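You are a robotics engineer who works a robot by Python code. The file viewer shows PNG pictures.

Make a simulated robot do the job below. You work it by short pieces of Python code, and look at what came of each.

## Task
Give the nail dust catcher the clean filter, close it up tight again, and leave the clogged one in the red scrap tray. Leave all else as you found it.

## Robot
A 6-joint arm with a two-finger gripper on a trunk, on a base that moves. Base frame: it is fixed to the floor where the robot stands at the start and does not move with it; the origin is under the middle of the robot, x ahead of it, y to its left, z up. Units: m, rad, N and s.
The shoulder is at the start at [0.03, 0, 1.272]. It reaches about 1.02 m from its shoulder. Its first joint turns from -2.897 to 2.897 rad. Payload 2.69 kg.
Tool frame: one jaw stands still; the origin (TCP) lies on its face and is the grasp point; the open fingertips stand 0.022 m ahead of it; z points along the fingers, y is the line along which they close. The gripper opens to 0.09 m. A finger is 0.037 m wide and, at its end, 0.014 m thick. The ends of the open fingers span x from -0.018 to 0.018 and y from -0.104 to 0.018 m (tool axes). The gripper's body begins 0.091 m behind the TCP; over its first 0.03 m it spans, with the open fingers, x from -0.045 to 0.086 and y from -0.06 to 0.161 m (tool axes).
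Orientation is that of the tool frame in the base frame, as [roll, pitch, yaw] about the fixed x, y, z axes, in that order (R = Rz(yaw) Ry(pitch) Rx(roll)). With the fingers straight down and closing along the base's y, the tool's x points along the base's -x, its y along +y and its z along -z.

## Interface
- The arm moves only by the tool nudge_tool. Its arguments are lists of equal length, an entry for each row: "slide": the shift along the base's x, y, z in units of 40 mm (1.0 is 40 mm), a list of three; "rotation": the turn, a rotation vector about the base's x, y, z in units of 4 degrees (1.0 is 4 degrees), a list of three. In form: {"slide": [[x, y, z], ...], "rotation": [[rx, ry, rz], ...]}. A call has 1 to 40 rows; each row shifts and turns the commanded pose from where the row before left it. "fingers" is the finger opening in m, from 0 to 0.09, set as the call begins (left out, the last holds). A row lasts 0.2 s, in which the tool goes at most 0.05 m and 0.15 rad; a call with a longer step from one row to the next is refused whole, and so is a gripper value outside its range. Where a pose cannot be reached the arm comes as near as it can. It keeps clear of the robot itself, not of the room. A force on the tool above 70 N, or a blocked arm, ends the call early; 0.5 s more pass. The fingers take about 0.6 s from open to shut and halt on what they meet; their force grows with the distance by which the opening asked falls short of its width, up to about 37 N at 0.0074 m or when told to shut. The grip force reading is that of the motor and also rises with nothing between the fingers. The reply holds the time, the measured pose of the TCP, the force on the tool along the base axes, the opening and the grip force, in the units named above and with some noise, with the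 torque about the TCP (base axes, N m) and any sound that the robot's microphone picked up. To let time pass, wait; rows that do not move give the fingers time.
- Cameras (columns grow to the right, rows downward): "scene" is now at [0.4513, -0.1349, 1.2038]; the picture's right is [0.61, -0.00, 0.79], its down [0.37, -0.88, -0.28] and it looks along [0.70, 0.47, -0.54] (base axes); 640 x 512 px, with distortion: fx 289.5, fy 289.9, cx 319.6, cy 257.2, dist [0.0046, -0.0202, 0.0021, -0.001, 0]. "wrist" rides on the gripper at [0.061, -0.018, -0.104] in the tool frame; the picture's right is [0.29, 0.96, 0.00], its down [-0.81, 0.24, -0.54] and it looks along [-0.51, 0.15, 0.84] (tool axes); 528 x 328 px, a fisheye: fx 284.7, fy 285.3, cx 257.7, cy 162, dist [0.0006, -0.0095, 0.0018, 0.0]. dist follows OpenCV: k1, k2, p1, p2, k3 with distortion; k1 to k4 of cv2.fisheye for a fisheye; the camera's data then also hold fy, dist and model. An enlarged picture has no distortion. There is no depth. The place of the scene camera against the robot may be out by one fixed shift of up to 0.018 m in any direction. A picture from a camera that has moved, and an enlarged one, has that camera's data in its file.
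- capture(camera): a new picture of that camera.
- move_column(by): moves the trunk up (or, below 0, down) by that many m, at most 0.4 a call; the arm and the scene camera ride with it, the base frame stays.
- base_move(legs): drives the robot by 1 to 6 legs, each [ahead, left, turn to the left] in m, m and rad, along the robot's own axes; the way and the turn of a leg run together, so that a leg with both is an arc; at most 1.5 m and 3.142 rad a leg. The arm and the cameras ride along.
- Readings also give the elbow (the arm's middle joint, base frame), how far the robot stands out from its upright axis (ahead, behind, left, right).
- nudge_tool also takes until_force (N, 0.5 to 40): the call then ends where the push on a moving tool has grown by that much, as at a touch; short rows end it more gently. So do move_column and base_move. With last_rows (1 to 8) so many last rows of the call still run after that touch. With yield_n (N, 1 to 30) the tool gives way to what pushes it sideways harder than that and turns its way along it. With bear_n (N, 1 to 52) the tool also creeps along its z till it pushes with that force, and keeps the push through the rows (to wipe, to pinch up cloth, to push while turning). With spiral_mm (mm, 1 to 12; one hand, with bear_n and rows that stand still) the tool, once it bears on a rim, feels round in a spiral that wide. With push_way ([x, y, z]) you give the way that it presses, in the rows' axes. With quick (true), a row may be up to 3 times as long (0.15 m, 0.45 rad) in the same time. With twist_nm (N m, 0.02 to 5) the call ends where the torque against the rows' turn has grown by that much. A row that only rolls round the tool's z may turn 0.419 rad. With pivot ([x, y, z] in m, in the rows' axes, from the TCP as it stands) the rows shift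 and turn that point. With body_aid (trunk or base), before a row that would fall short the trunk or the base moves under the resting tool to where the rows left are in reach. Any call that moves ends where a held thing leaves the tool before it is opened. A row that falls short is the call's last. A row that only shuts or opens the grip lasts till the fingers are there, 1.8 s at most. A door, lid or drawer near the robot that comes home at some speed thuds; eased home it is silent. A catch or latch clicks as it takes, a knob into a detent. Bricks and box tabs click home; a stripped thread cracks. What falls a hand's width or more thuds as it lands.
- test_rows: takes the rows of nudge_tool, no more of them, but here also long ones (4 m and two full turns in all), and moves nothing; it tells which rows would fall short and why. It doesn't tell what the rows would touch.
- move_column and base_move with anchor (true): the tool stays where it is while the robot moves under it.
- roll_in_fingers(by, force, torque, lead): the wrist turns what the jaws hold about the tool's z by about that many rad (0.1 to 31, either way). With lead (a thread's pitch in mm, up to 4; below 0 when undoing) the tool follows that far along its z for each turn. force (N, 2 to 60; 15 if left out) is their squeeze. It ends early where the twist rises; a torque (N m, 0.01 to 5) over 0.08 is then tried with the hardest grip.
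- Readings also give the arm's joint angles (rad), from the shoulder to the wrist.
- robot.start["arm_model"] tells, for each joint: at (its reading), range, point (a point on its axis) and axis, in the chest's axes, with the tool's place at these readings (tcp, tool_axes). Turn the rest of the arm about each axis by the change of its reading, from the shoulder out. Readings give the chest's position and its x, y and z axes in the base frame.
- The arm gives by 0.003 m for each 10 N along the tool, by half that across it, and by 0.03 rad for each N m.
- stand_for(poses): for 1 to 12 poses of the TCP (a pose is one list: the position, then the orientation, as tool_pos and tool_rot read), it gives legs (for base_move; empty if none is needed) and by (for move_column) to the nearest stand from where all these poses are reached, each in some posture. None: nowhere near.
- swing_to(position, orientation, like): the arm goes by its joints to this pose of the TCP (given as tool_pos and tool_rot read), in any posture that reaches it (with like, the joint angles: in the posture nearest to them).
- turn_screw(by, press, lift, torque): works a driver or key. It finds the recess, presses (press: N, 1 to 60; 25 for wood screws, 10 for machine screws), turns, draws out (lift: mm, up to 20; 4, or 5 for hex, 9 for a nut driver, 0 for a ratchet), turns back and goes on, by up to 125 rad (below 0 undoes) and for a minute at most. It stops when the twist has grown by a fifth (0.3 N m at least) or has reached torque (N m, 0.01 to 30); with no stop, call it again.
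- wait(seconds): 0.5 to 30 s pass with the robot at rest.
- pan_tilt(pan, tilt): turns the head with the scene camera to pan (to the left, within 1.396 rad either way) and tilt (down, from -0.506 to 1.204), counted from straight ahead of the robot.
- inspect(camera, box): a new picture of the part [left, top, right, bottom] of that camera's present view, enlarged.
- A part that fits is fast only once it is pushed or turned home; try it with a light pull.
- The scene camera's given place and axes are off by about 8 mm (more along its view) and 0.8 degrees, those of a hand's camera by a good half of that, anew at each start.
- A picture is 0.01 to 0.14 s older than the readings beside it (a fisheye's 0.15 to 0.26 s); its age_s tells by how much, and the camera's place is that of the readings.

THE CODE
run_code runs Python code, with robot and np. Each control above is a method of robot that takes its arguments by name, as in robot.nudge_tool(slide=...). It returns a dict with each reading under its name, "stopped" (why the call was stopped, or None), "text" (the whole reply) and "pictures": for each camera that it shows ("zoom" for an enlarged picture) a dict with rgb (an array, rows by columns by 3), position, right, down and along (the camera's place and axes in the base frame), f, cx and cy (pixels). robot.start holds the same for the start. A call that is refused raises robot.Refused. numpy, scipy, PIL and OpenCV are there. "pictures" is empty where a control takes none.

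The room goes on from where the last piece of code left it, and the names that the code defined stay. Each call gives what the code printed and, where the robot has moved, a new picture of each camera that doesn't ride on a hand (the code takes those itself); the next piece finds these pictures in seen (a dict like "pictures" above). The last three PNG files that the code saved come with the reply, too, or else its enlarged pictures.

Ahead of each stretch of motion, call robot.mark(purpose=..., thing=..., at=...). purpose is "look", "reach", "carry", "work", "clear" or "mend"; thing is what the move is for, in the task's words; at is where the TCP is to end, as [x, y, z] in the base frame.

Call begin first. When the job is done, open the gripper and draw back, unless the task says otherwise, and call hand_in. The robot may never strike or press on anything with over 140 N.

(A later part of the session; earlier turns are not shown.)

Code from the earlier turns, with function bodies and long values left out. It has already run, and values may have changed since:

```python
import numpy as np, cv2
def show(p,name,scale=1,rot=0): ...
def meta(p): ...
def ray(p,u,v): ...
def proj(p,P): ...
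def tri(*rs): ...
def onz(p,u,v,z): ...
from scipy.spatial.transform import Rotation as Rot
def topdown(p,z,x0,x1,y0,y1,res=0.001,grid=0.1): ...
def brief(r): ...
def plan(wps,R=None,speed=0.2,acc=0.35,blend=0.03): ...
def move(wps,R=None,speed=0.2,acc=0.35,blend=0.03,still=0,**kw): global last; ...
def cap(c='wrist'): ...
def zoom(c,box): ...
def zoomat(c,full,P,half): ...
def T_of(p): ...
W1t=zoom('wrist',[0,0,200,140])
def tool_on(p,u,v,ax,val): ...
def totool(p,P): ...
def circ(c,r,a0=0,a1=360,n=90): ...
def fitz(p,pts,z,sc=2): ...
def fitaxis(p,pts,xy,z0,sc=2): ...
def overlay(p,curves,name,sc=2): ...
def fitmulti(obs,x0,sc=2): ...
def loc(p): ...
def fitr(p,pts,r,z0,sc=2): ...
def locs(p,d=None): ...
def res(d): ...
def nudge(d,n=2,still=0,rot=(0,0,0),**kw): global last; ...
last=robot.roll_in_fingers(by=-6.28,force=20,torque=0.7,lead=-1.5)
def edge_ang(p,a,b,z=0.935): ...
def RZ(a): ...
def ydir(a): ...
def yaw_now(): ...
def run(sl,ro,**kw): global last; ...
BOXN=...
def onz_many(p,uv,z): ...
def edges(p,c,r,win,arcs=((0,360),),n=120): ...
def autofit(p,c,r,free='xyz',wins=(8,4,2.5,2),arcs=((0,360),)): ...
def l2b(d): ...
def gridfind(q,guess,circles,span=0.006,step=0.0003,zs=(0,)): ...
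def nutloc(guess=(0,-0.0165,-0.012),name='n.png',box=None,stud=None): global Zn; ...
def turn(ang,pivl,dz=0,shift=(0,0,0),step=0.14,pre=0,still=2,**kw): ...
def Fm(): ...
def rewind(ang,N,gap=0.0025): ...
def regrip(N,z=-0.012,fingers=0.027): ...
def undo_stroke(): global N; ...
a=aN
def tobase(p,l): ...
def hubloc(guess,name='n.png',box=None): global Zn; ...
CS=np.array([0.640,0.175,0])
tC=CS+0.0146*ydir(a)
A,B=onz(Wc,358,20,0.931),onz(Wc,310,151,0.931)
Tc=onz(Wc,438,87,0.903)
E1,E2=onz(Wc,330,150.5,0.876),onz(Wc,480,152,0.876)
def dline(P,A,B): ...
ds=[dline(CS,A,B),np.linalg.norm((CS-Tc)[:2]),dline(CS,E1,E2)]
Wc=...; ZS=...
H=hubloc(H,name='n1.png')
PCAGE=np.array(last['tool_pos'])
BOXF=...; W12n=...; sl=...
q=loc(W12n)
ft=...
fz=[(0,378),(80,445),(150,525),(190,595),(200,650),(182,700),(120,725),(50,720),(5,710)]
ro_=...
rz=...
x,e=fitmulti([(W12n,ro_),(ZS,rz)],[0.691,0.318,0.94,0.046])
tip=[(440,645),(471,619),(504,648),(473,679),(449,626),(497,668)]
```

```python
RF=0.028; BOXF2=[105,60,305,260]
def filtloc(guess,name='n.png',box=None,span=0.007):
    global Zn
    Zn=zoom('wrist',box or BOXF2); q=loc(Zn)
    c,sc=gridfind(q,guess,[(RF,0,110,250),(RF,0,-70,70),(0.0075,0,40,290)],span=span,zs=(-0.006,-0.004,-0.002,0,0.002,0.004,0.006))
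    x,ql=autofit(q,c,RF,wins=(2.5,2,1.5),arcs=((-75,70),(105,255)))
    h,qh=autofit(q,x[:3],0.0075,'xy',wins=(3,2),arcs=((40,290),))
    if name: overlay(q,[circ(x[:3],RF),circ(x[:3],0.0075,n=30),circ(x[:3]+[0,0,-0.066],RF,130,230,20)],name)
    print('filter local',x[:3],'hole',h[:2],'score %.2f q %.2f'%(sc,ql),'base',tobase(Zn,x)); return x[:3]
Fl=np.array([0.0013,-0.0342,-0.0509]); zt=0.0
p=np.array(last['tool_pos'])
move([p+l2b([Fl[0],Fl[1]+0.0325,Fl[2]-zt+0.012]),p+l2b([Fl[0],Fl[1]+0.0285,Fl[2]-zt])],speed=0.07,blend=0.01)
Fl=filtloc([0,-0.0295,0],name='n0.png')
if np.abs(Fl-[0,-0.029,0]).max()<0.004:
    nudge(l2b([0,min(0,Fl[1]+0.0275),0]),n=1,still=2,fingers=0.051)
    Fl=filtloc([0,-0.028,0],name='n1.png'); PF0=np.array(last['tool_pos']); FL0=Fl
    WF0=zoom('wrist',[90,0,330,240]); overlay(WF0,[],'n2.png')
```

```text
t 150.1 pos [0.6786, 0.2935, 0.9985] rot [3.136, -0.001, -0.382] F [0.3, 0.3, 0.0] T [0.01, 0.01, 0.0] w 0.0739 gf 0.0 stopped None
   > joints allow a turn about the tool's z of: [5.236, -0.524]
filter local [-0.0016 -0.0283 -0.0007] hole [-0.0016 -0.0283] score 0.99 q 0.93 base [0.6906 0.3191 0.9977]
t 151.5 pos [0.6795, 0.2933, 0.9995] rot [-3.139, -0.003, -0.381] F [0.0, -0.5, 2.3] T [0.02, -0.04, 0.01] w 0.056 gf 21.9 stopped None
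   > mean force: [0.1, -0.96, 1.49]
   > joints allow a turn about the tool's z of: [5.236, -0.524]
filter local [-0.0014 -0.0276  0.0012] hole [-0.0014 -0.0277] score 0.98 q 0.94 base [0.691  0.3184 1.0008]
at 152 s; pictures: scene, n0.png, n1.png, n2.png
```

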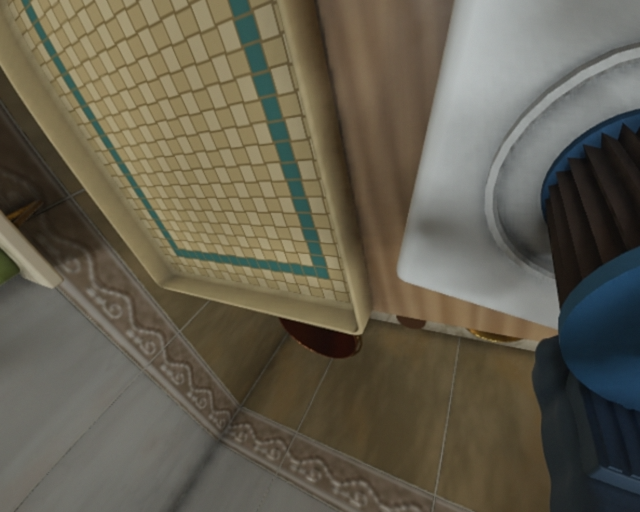

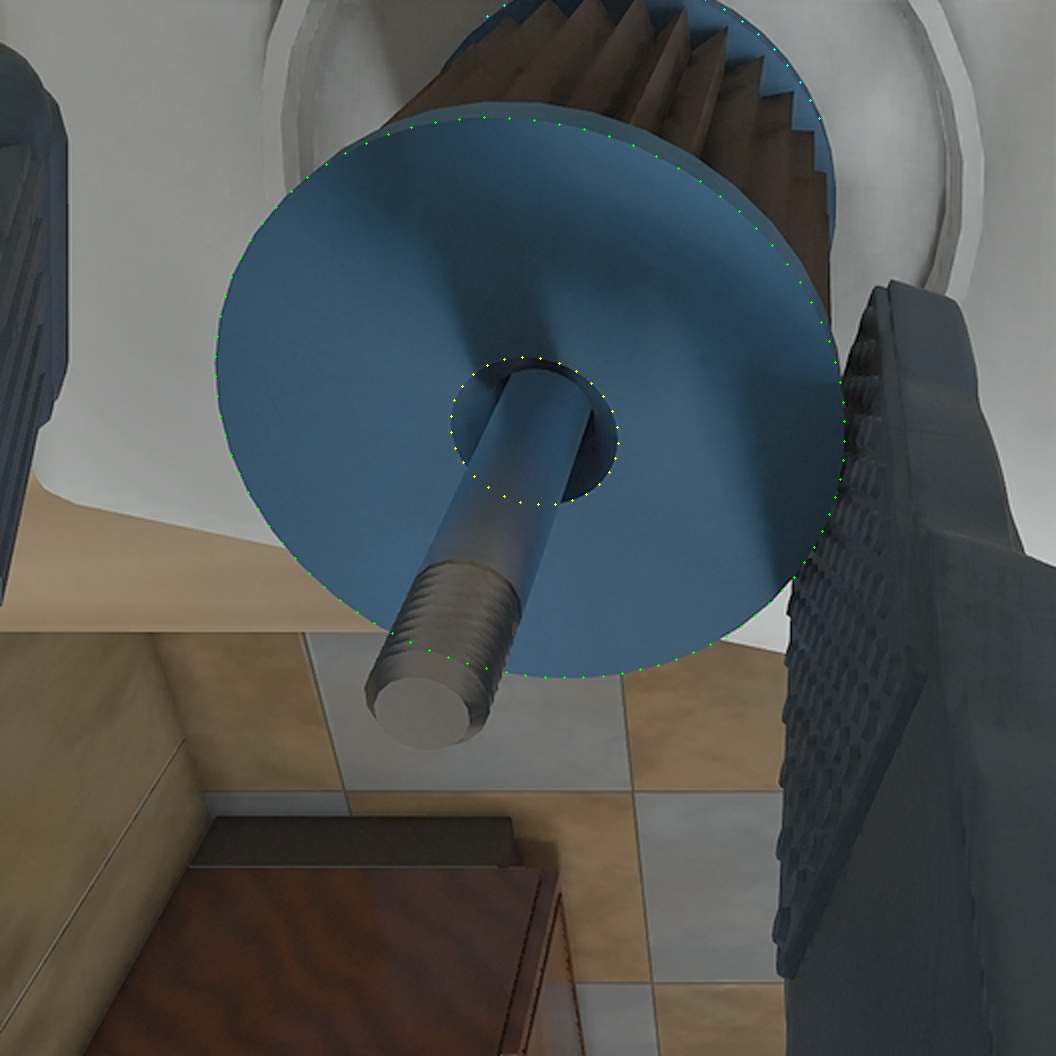

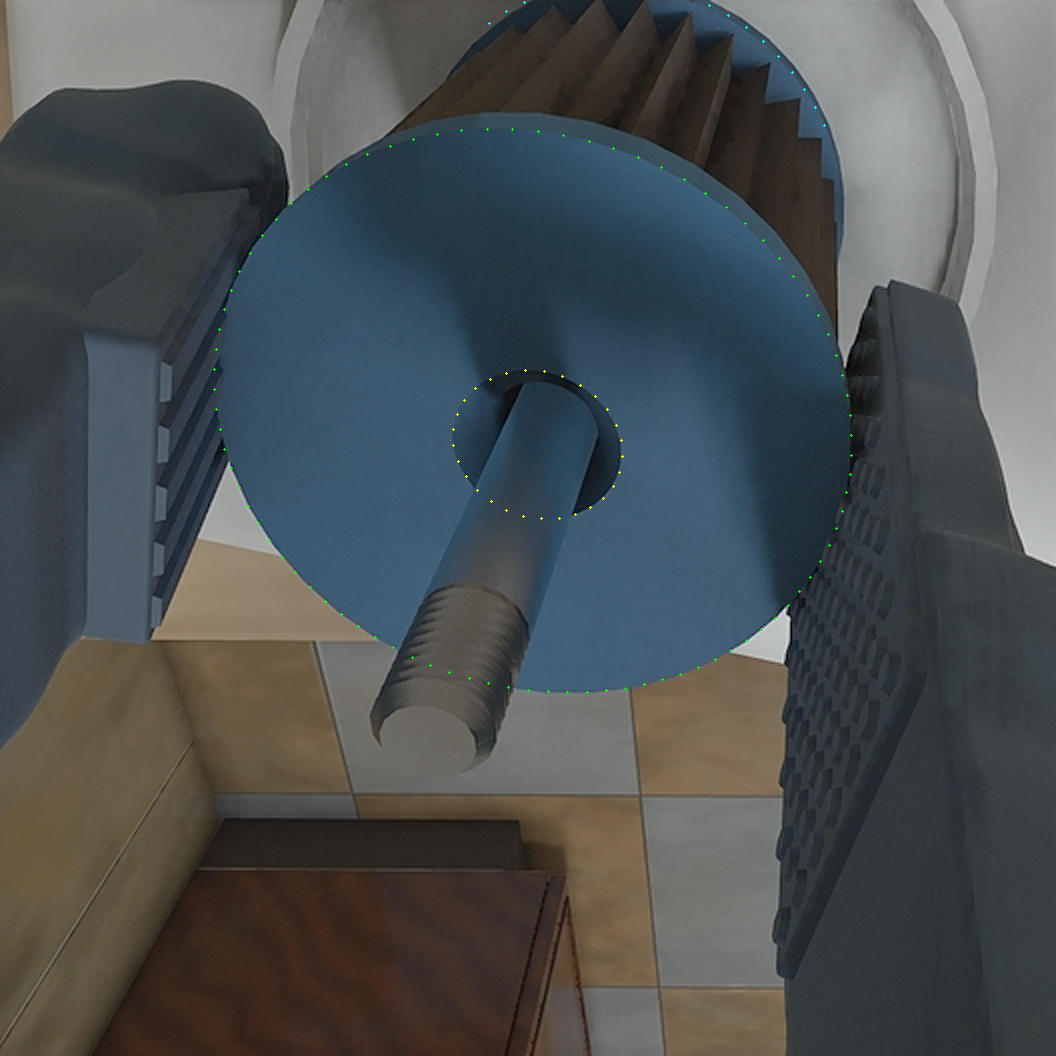

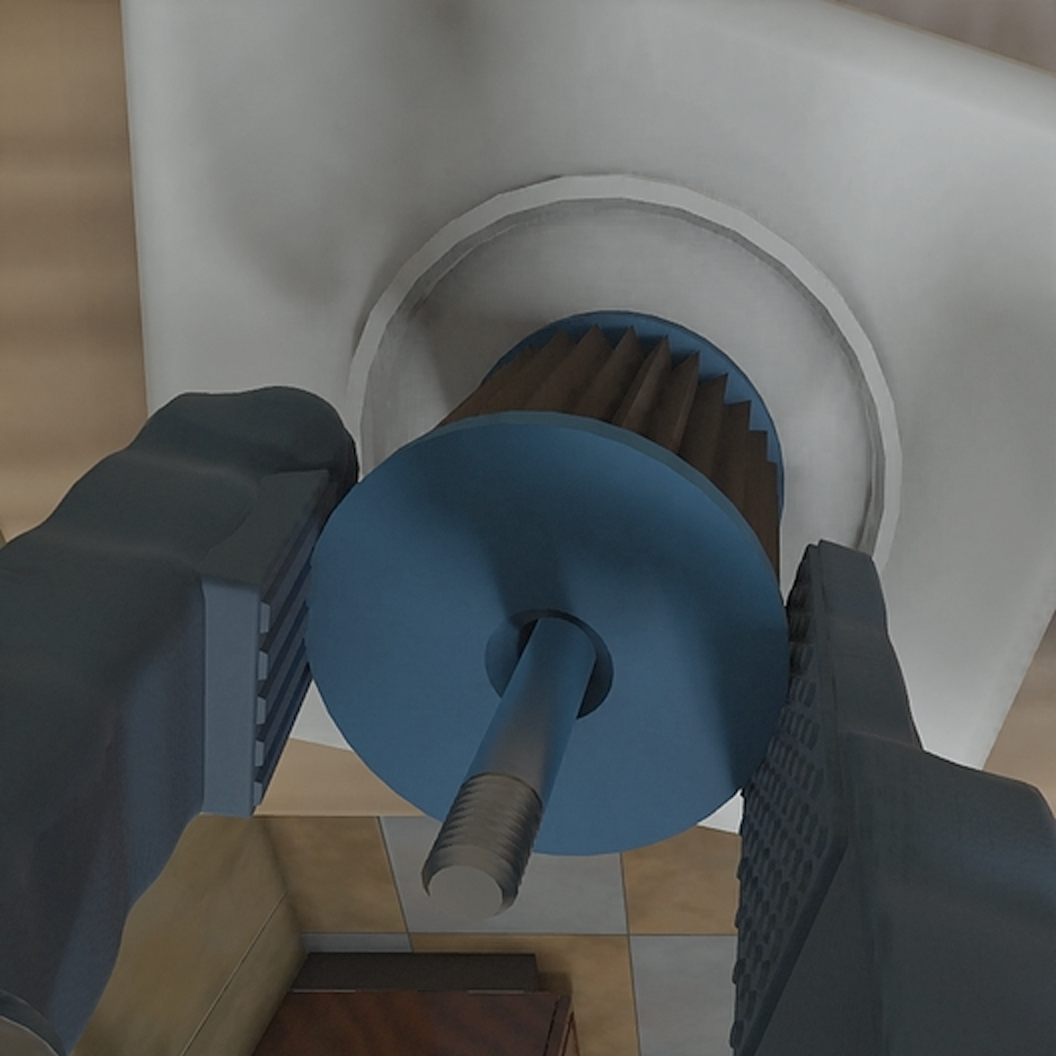

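```python
TS=np.array([0.684,0.014,0]); tT=TS+0.028*ydir(a)
robot.mark(purpose='carry',thing='clogged filter',at=(tT+[0,0,0.945]).tolist())
nudge([0,0,0.015],n=3,until_force=7)
if last['stopped'] is None and np.linalg.norm(Fm())<4:
    p=np.array(last['tool_pos'])
    move([[p[0],p[1],1.116]],speed=0.08)
    Fl=filtloc(Fl,name='n1.png'); PF1=np.array(last['tool_pos'])
    WF1=zoom('wrist',[150,0,330,160]); overlay(WF1,[],'n2.png'); WF1c=cap(); show(WF1c,'w.png',2); SF1=zoom('scene',[440,20,640,280])
```

```text
t 152.5 pos [0.6786, 0.2927, 1.014] rot [-3.139, -0.003, -0.382] F [1.4, 1.0, -0.9] T [0.01, -0.02, -0.03] w 0.056 gf 21.7 stopped None
   > joints allow a turn about the tool's z of: [5.236, -0.524]
t 154.6 pos [0.6807, 0.2932, 1.1157] rot [-3.141, -0.002, -0.381] F [-0.2, -0.1, -1.1] T [-0.05, 0.02, 0.02] w 0.056 gf 21.9 stopped None
   > joints allow a turn about the tool's z of: [5.236, -0.524]
filter local [-0.0014 -0.0276  0.0012] hole [-0.0014 -0.0277] score 0.97 q 0.99 base [0.6922 0.3183 1.1169]
at 155 s; pictures: scene, n1.png, n2.png, w.png
```

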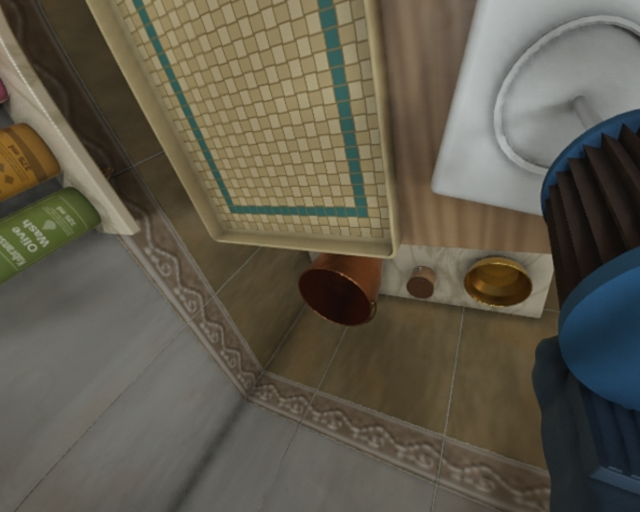

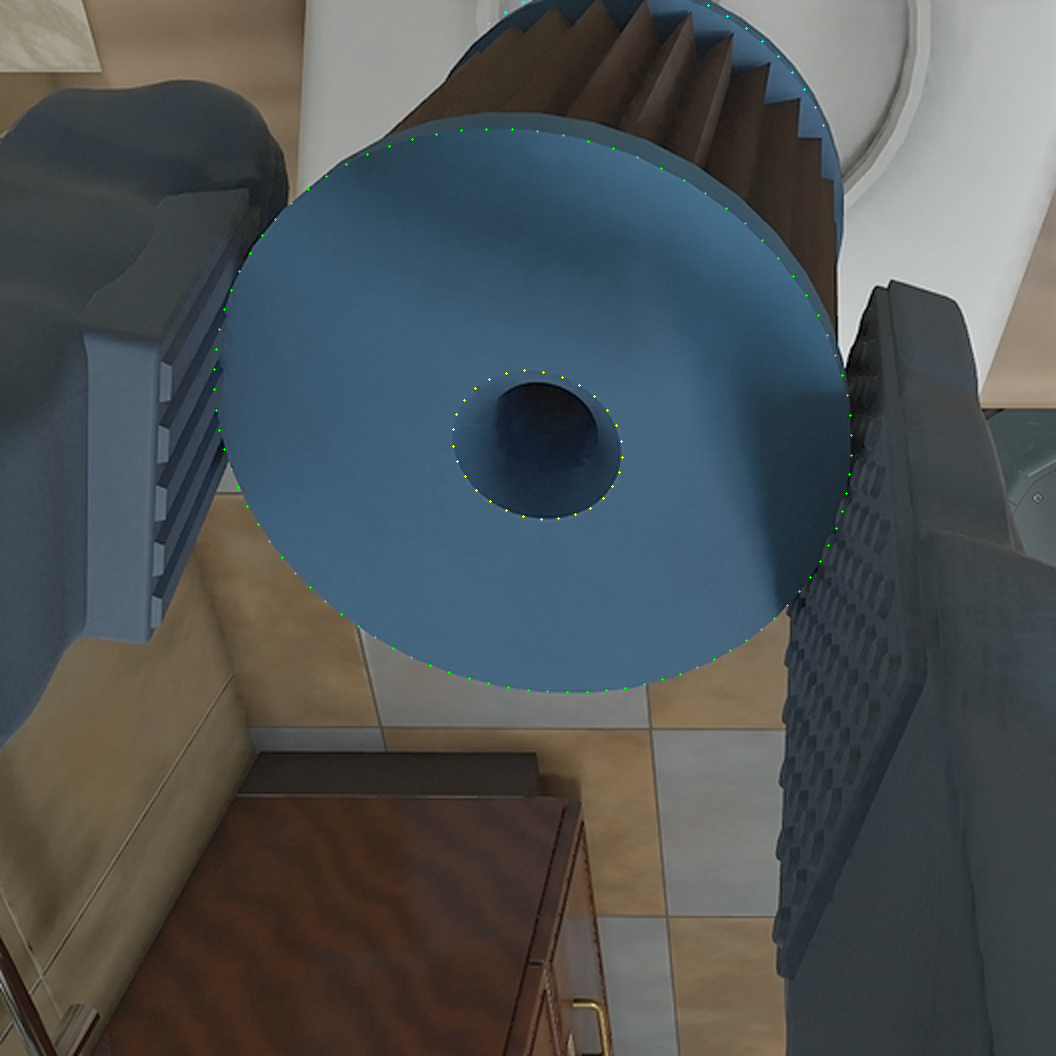

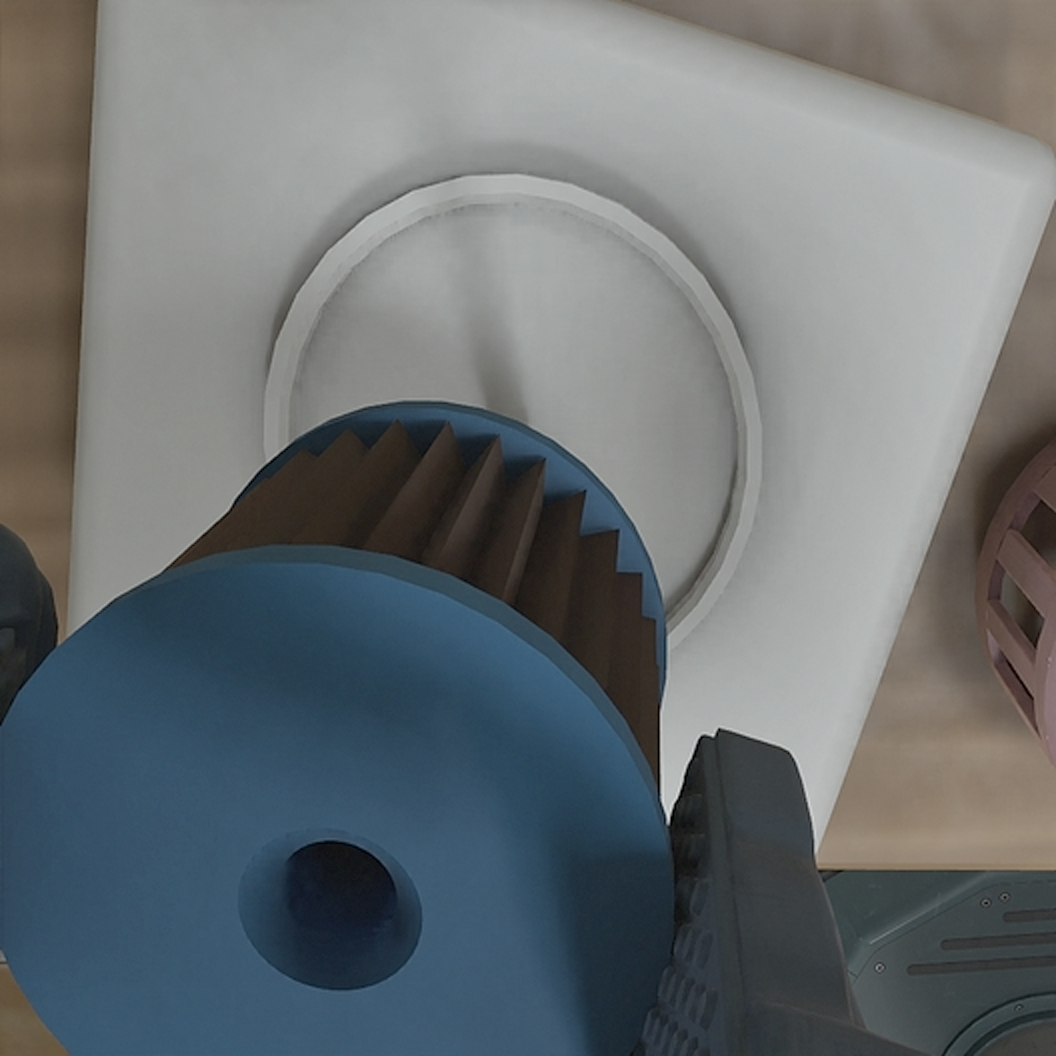

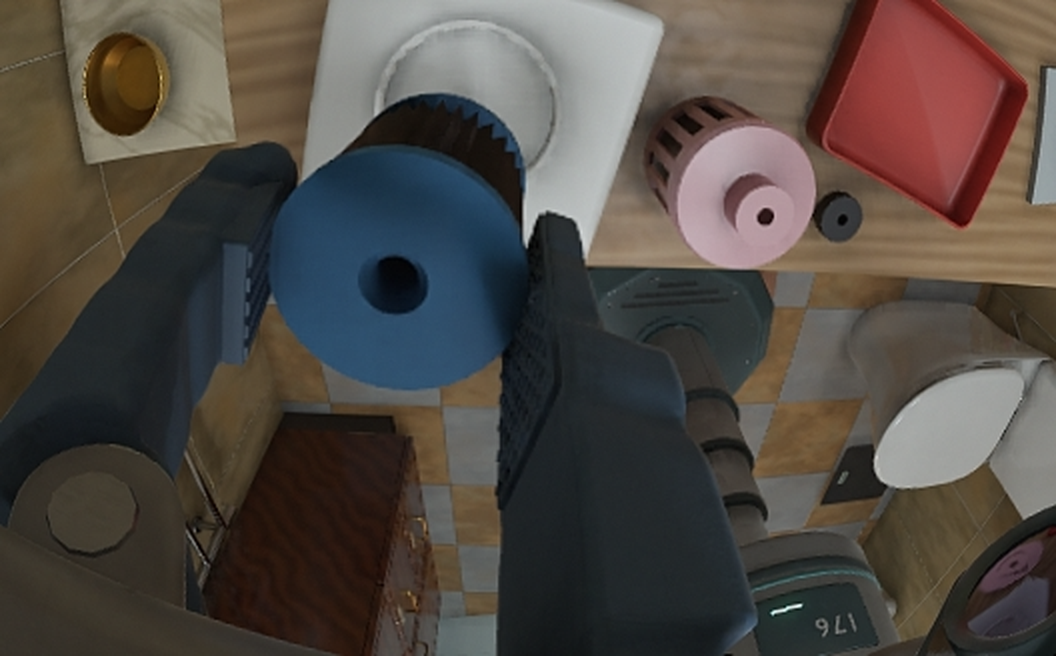

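```python
c=(onz(WF1c,412,73,0.903)+onz(WF1c,513,45,0.903))/2; print('tray centre',c)
if np.linalg.norm((c-TS)[:2])<0.02:
    TS=np.array([(c[0]+TS[0])/2,(c[1]+TS[1])/2,0]); aT=2.70; tT=TS+0.028*ydir(aT)
    p=np.array(last['tool_pos'])
    sl,ro=plan([p+[0,-0.03,0.012],tT+[0,0.01,1.095],tT+[0,0,0.962]],RZ(aT),blend=0.06)
    tr=robot.test_rows(slide=sl.tolist(),rotation=ro.tolist())['text']; print(tr)
    if tr.startswith('every'):
        run(sl,ro)
        sl=np.array([[0,0,-0.004]]*2+[[0,0,-0.002]]*10)
        run(sl/0.04,np.zeros_like(sl),until_force=2.5)
        Fl=filtloc(Fl,name='n1.png'); Wc=cap(); show(Wc,'w.png',2)
        ZC=zoom('wrist',[380,0,528,170]); overlay(ZC,[],'z.png')
```

```text
tray centre [0.6843 0.01   0.903 ]
every row is in reach
t 158.5 pos [0.6706, -0.0127, 0.9618] rot [3.141, -0.003, -0.435] F [-0.5, 0.3, -0.3] T [-0.03, 0.02, -0.02] w 0.056 gf 22.1 stopped None
   > joints allow a turn about the tool's z of: [5.76, -0.175]
t 160.4 pos [0.6701, -0.0141, 0.9474] rot [-3.14, -0.003, -0.435] F [0.5, -1.4, -1.0] T [0.02, 0.0, 0.01] w 0.056 gf 22.3 stopped stopped in row 7: the force on the tool changed by as much as was asked; the commanded pose now lies on the row's line, as far along as the tool got
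   > joints allow a turn about the tool's z of: [5.76, -0.175]
   > stopped in row 7: the force on the tool changed by as much as was asked; the commanded pose now lies on the row's line, as far along as the tool got
filter local [-0.0014 -0.0276  0.0013] hole [-0.0014 -0.0277] score 0.99 q 0.97 base [0.683  0.0103 0.9487]
at 160 s; pictures: scene, n1.png, w.png, z.png
```

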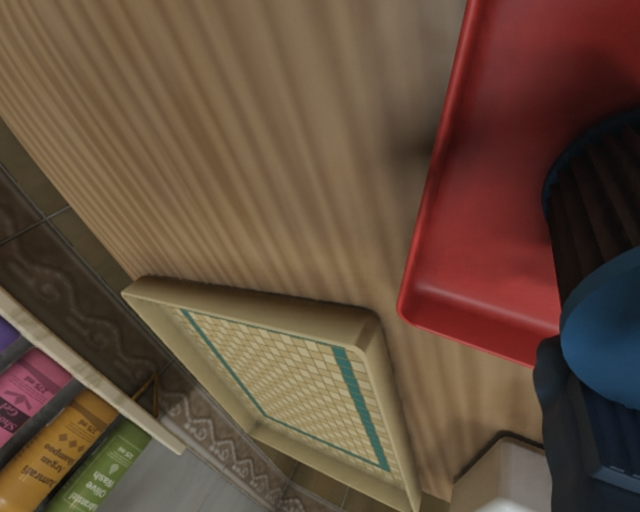

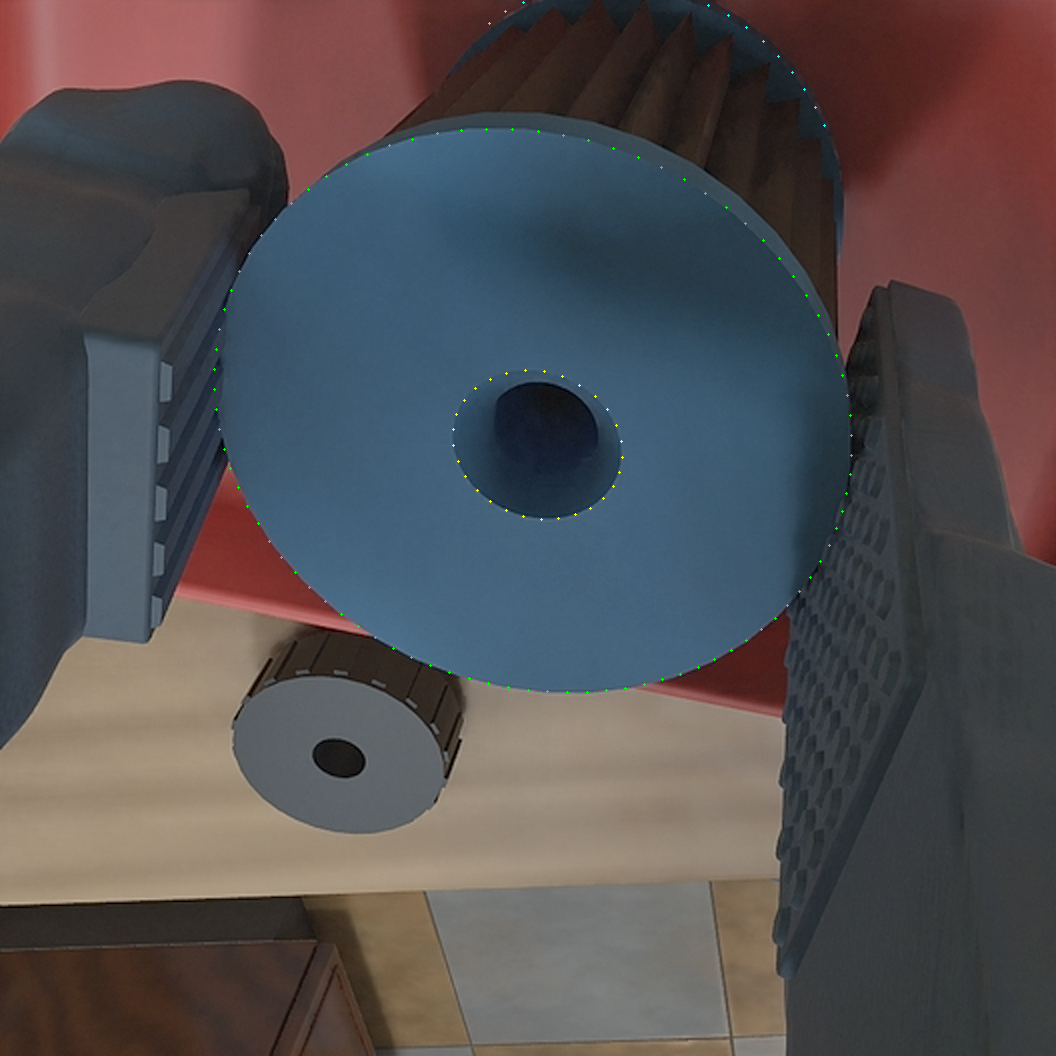

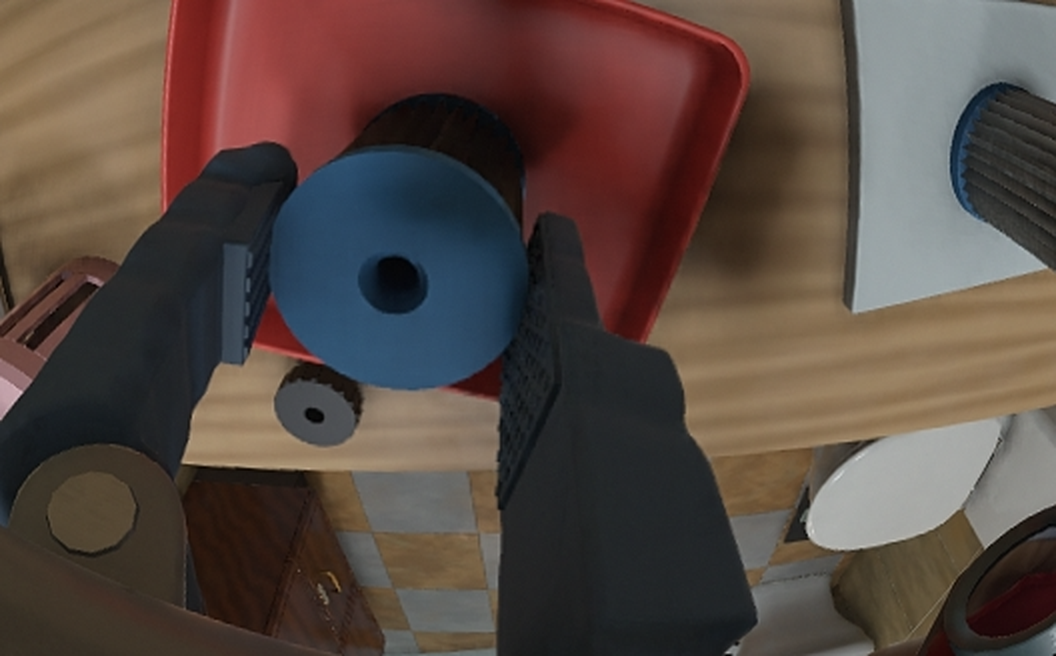

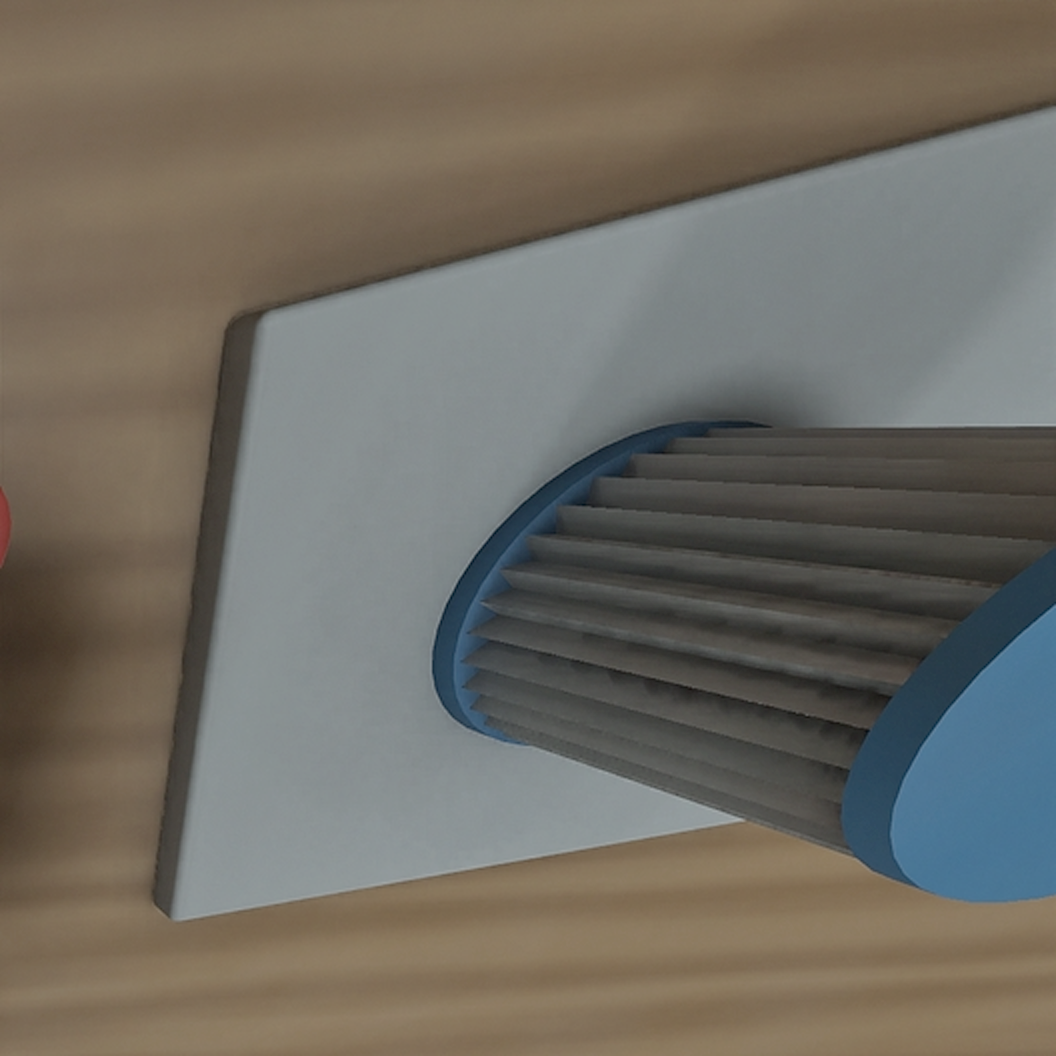

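```python
print('clean',fitr(ZC,[(1050,606),(985,665),(925,740),(892,810),(900,870),(940,896),(1000,902),(1050,895)],RF,0.95), fitr(ZC,[(760,424),(690,421),(600,448),(510,512),(450,595),(433,670),(450,715)],RF,0.885))
p=np.array(last['tool_pos'])
robot.mark(purpose='clear',thing='clogged filter',at=(p+[0,0,0.03]).tolist())
sl=np.array([[0,0,0],0.004*ydir(aT)+[0,0,0.001],[0,0,0.010],[0,0,0.018]])
run(sl/0.04,np.zeros_like(sl),fingers=0.074)
aC=2.40; CF=np.array([0.682,-0.205,0]); t=CF+0.035*ydir(aC)
robot.mark(purpose='reach',thing='clean filter',at=(CF+0.028*ydir(aC)+[0,0,0.951]).tolist())
p=np.array(last['tool_pos'])
sl,ro=plan([p+[0,0,0.04],t+[0,0,1.017],t+[0,0,0.997]],RZ(aC),blend=0.03)
tr=robot.test_rows(slide=sl.tolist(),rotation=ro.tolist())['text']; print(tr)
if tr.startswith('every'):
    run(sl,ro)
    Fl=filtloc([0,-0.035,-0.046],name='n1.png',box=BOXF,span=0.01); Wc=cap(); show(Wc,'w.png',2)
```

```text
clean (array([ 0.6824, -0.1992,  0.9563]), np.float64(9.528934489478474e-05)) (array([ 0.6818, -0.1992,  0.888 ]), np.float64(0.0006679139053635368))
t 162.1 pos [0.6701, -0.018, 0.9764] rot [-3.14, -0.003, -0.435] F [-0.3, 0.0, 0.2] T [0.01, -0.01, 0.0] w 0.0743 gf 0.0 stopped None
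   > joints allow a turn about the tool's z of: [5.76, -0.175]
every row is in reach
t 165.0 pos [0.6581, -0.2304, 0.9939] rot [-3.139, 0.001, -0.747] F [0.5, 0.2, 0.3] T [-0.02, 0.0, -0.01] w 0.0743 gf 0.1 stopped None
   > joints allow a turn about the tool's z of: [5.76, -0.175]
filter local [ 0.0021 -0.04   -0.0396] hole [ 0.0021 -0.04  ] score 0.98 q 0.95 base [ 0.6838 -0.1996  0.9544]
at 165 s; pictures: scene, n1.png, w.png
```

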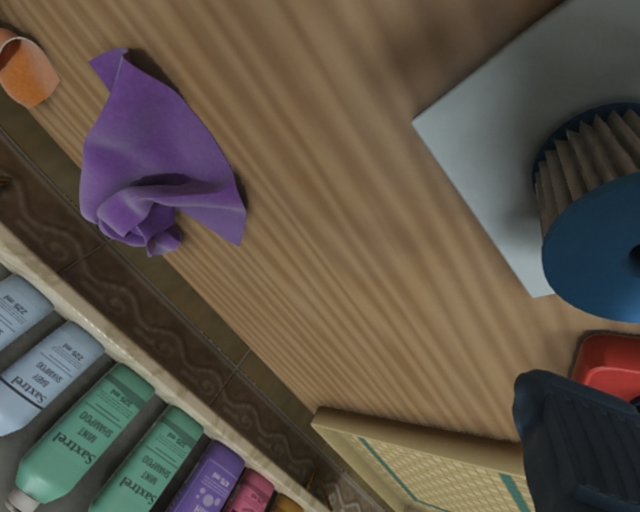

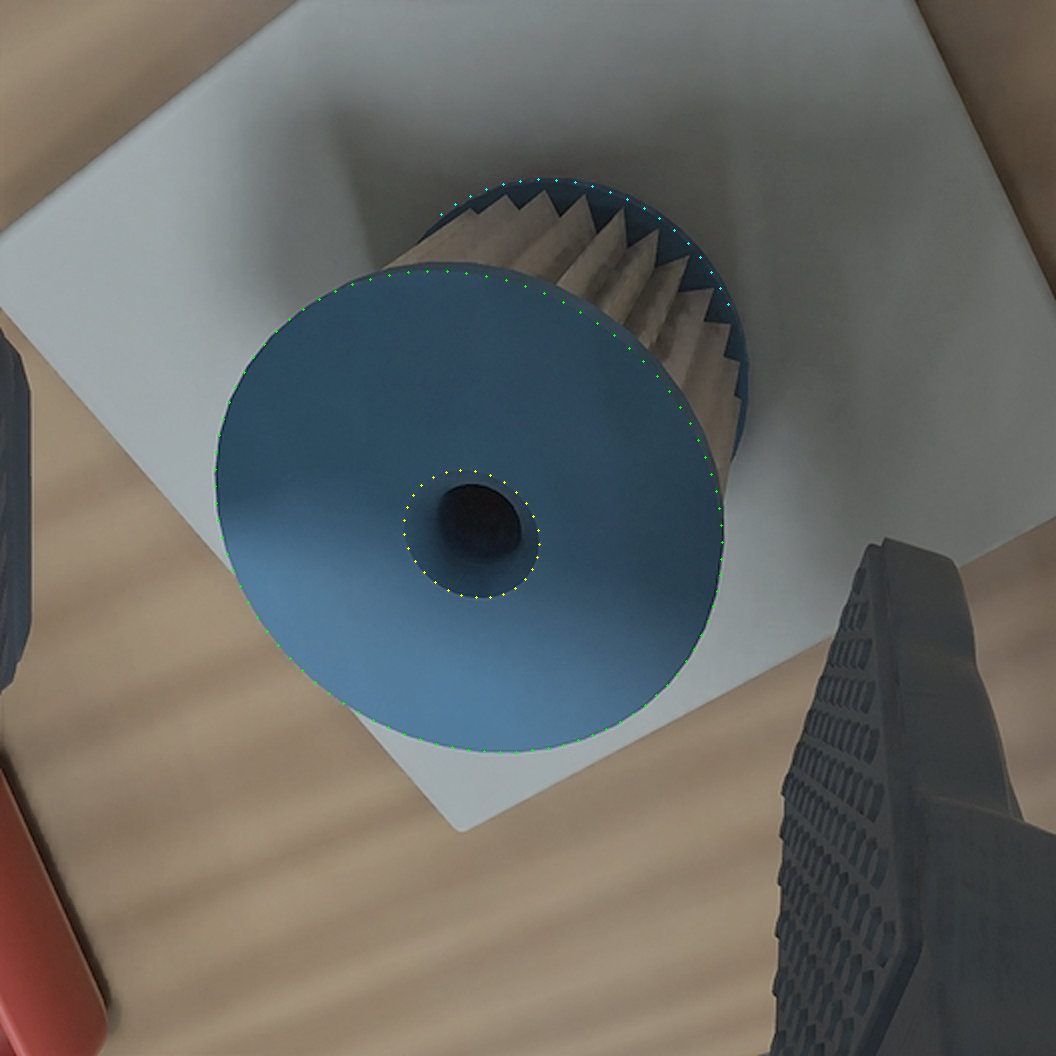

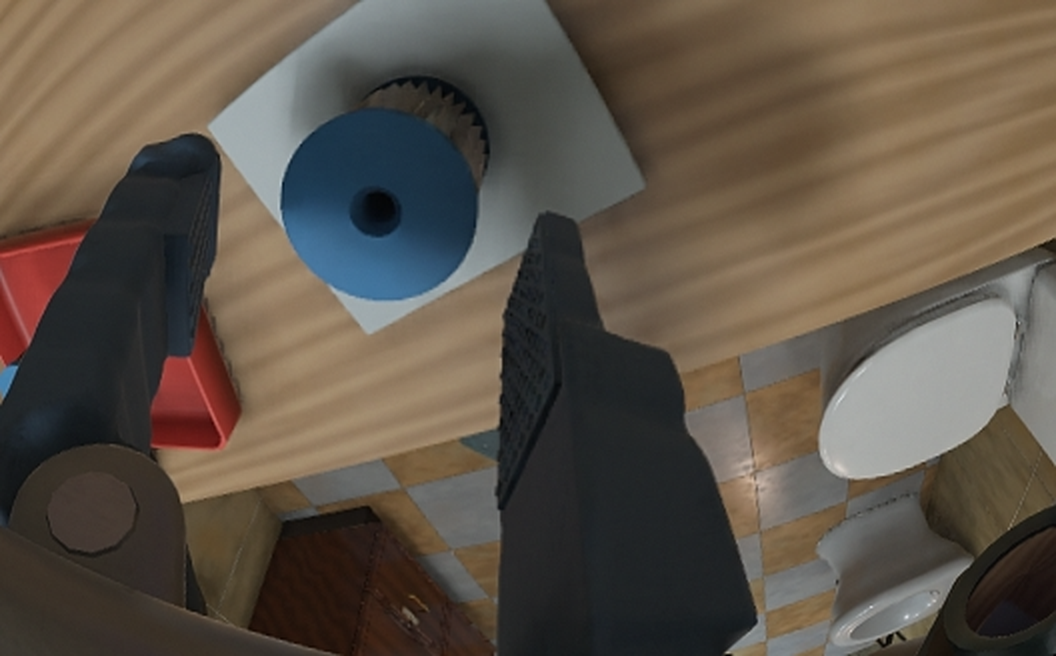

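```python
p=np.array(last['tool_pos'])
move([p+l2b([Fl[0],Fl[1]+0.0335,-0.012]),p+l2b([Fl[0],Fl[1]+0.032,Fl[2]+0.008]),p+l2b([Fl[0],Fl[1]+0.0288,Fl[2]])],speed=0.06,blend=0.01)
Fl=filtloc([0,-0.0295,0],name='n0.png')
if np.abs(Fl-[0,-0.029,0]).max()<0.0045:
    if Fl[1]<-0.0298:
        nudge(l2b([0.7*Fl[0],Fl[1]+0.028,0]),n=2,fingers=0.066); Fl=filtloc([0,-0.0285,0],name='n0.png')
    nudge(l2b([0,min(0,Fl[1]+0.0275),0]),n=1,still=2,fingers=0.051)
    Fl=filtloc([0,-0.028,0],name='n1.png')
    WC0=zoom('wrist',[90,0,330,240]); overlay(WC0,[],'n2.png')
```

```text
t 166.3 pos [0.6629, -0.2201, 0.9565] rot [-3.139, 0.001, -0.747] F [-0.1, 0.3, 0.3] T [0.0, 0.0, -0.04] w 0.0743 gf 0.0 stopped None
   > joints allow a turn about the tool's z of: [5.76, -0.175]
filter local [-0.0013 -0.0282 -0.0064] hole [-0.0013 -0.0283] score 0.99 q 0.98 base [ 0.683  -0.2003  0.9501]
at 166 s; pictures: scene, n0.png
```

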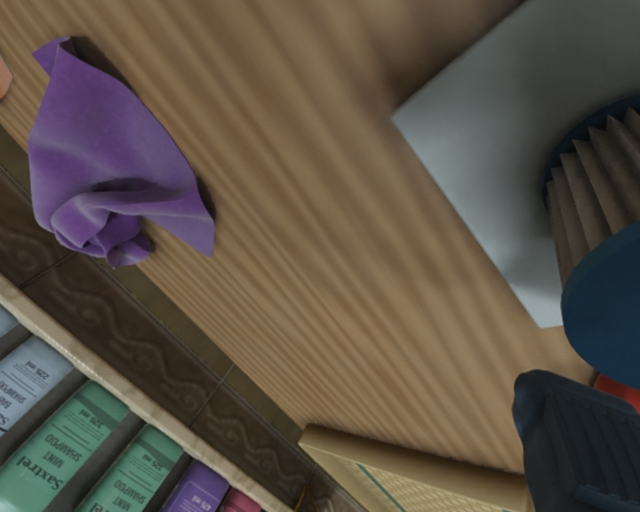

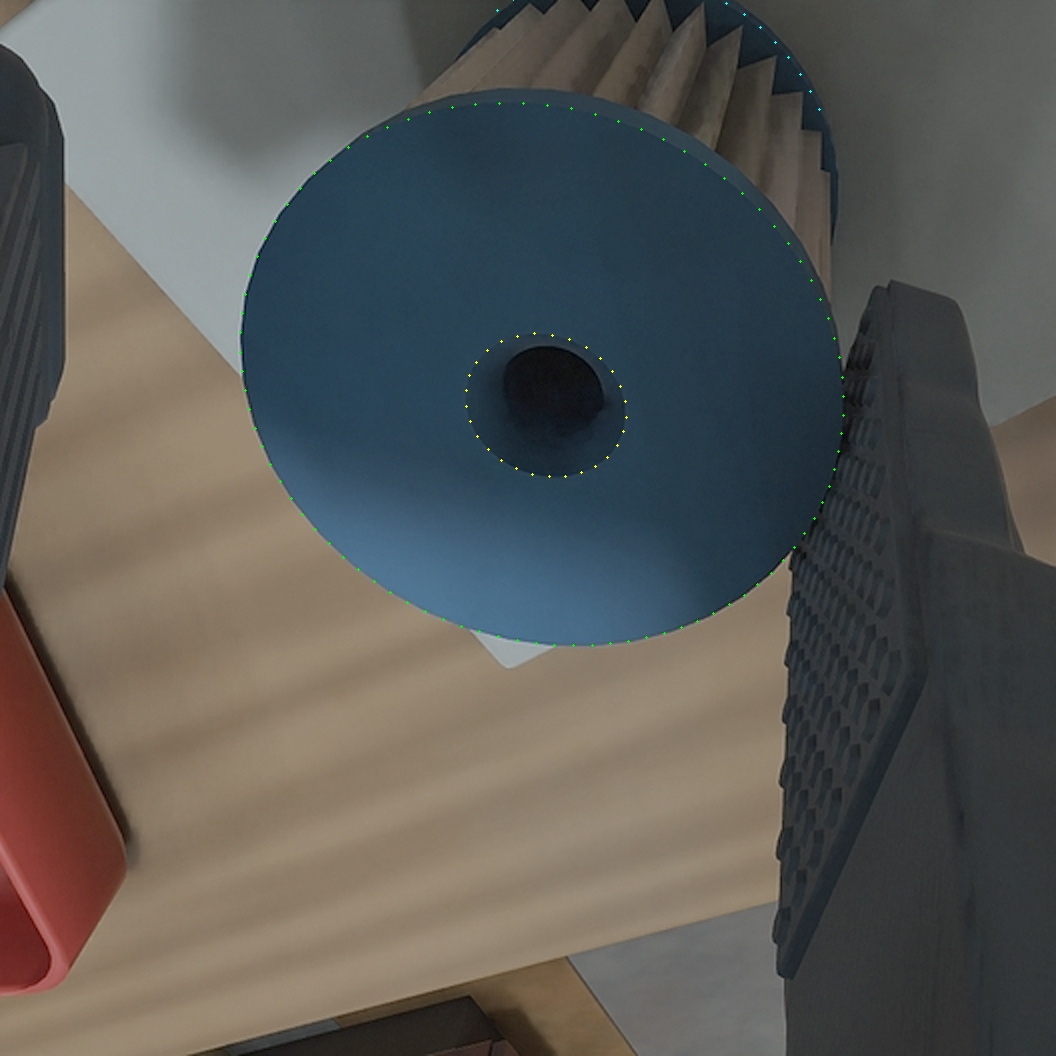

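```python
nudge([0,0,-0.0045],n=1,still=2,fingers=0.051)
Fl=filtloc([-0.001,-0.028,-0.002],name='n1.png')
if 0.054<last['width']<0.058 and last['gripper_force']>12:
    a=2.76
    ST=np.array([0.6913,0.3183,0])
    t=ST-Rot.from_rotvec([0,0,a]).apply([Fl[0],Fl[1],0]); zh=1.1169-Fl[2]
    robot.mark(purpose='carry',thing='clean filter',at=(t+[0,0,1.0-Fl[2]]).tolist())
    p=np.array(last['tool_pos'])
    sl,ro=plan([p+[0,0.005,0.14],t+[0,-0.02,zh+0.018],t+[0,0,zh]],RZ(a),blend=0.07)
    tr=robot.test_rows(slide=sl.tolist(),rotation=ro.tolist())['text']; print(tr)
    if tr.startswith('every'):
        run(sl,ro)
        Fl=filtloc(Fl,name='n1.png')
        WF2=zoom('wrist',[150,0,330,160]); overlay(WF2,[],'n2.png'); Wc=cap(); show(Wc,'w.png',2); SF2=zoom('scene',[440,20,640,280])
```

```text
t 167.4 pos [0.6636, -0.2197, 0.9541] rot [-3.139, 0.003, -0.747] F [1.1, -1.2, 1.3] T [-0.04, 0.0, 0.0] w 0.0548 gf 18.0 stopped None
   > mean force: [0.62, -0.18, 1.73]
   > joints allow a turn about the tool's z of: [5.76, -0.175]
filter local [-0.0014 -0.027   0.0005] hole [-0.0013 -0.0271] score 0.99 q 0.95 base [ 0.683  -0.2008  0.9547]
every row is in reach
t 171.7 pos [0.679, 0.294, 1.1152] rot [3.141, -0.004, -0.382] F [-0.3, -0.5, -0.6] T [0.01, -0.01, 0.01] w 0.0548 gf 18.2 stopped None
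   > joints allow a turn about the tool's z of: [5.236, -0.524]
filter local [-0.0014 -0.0269  0.0006] hole [-0.0014 -0.027 ] score 0.99 q 0.96 base [0.6904 0.3185 1.1157]
at 172 s; pictures: scene, n1.png, n2.png, w.png
```

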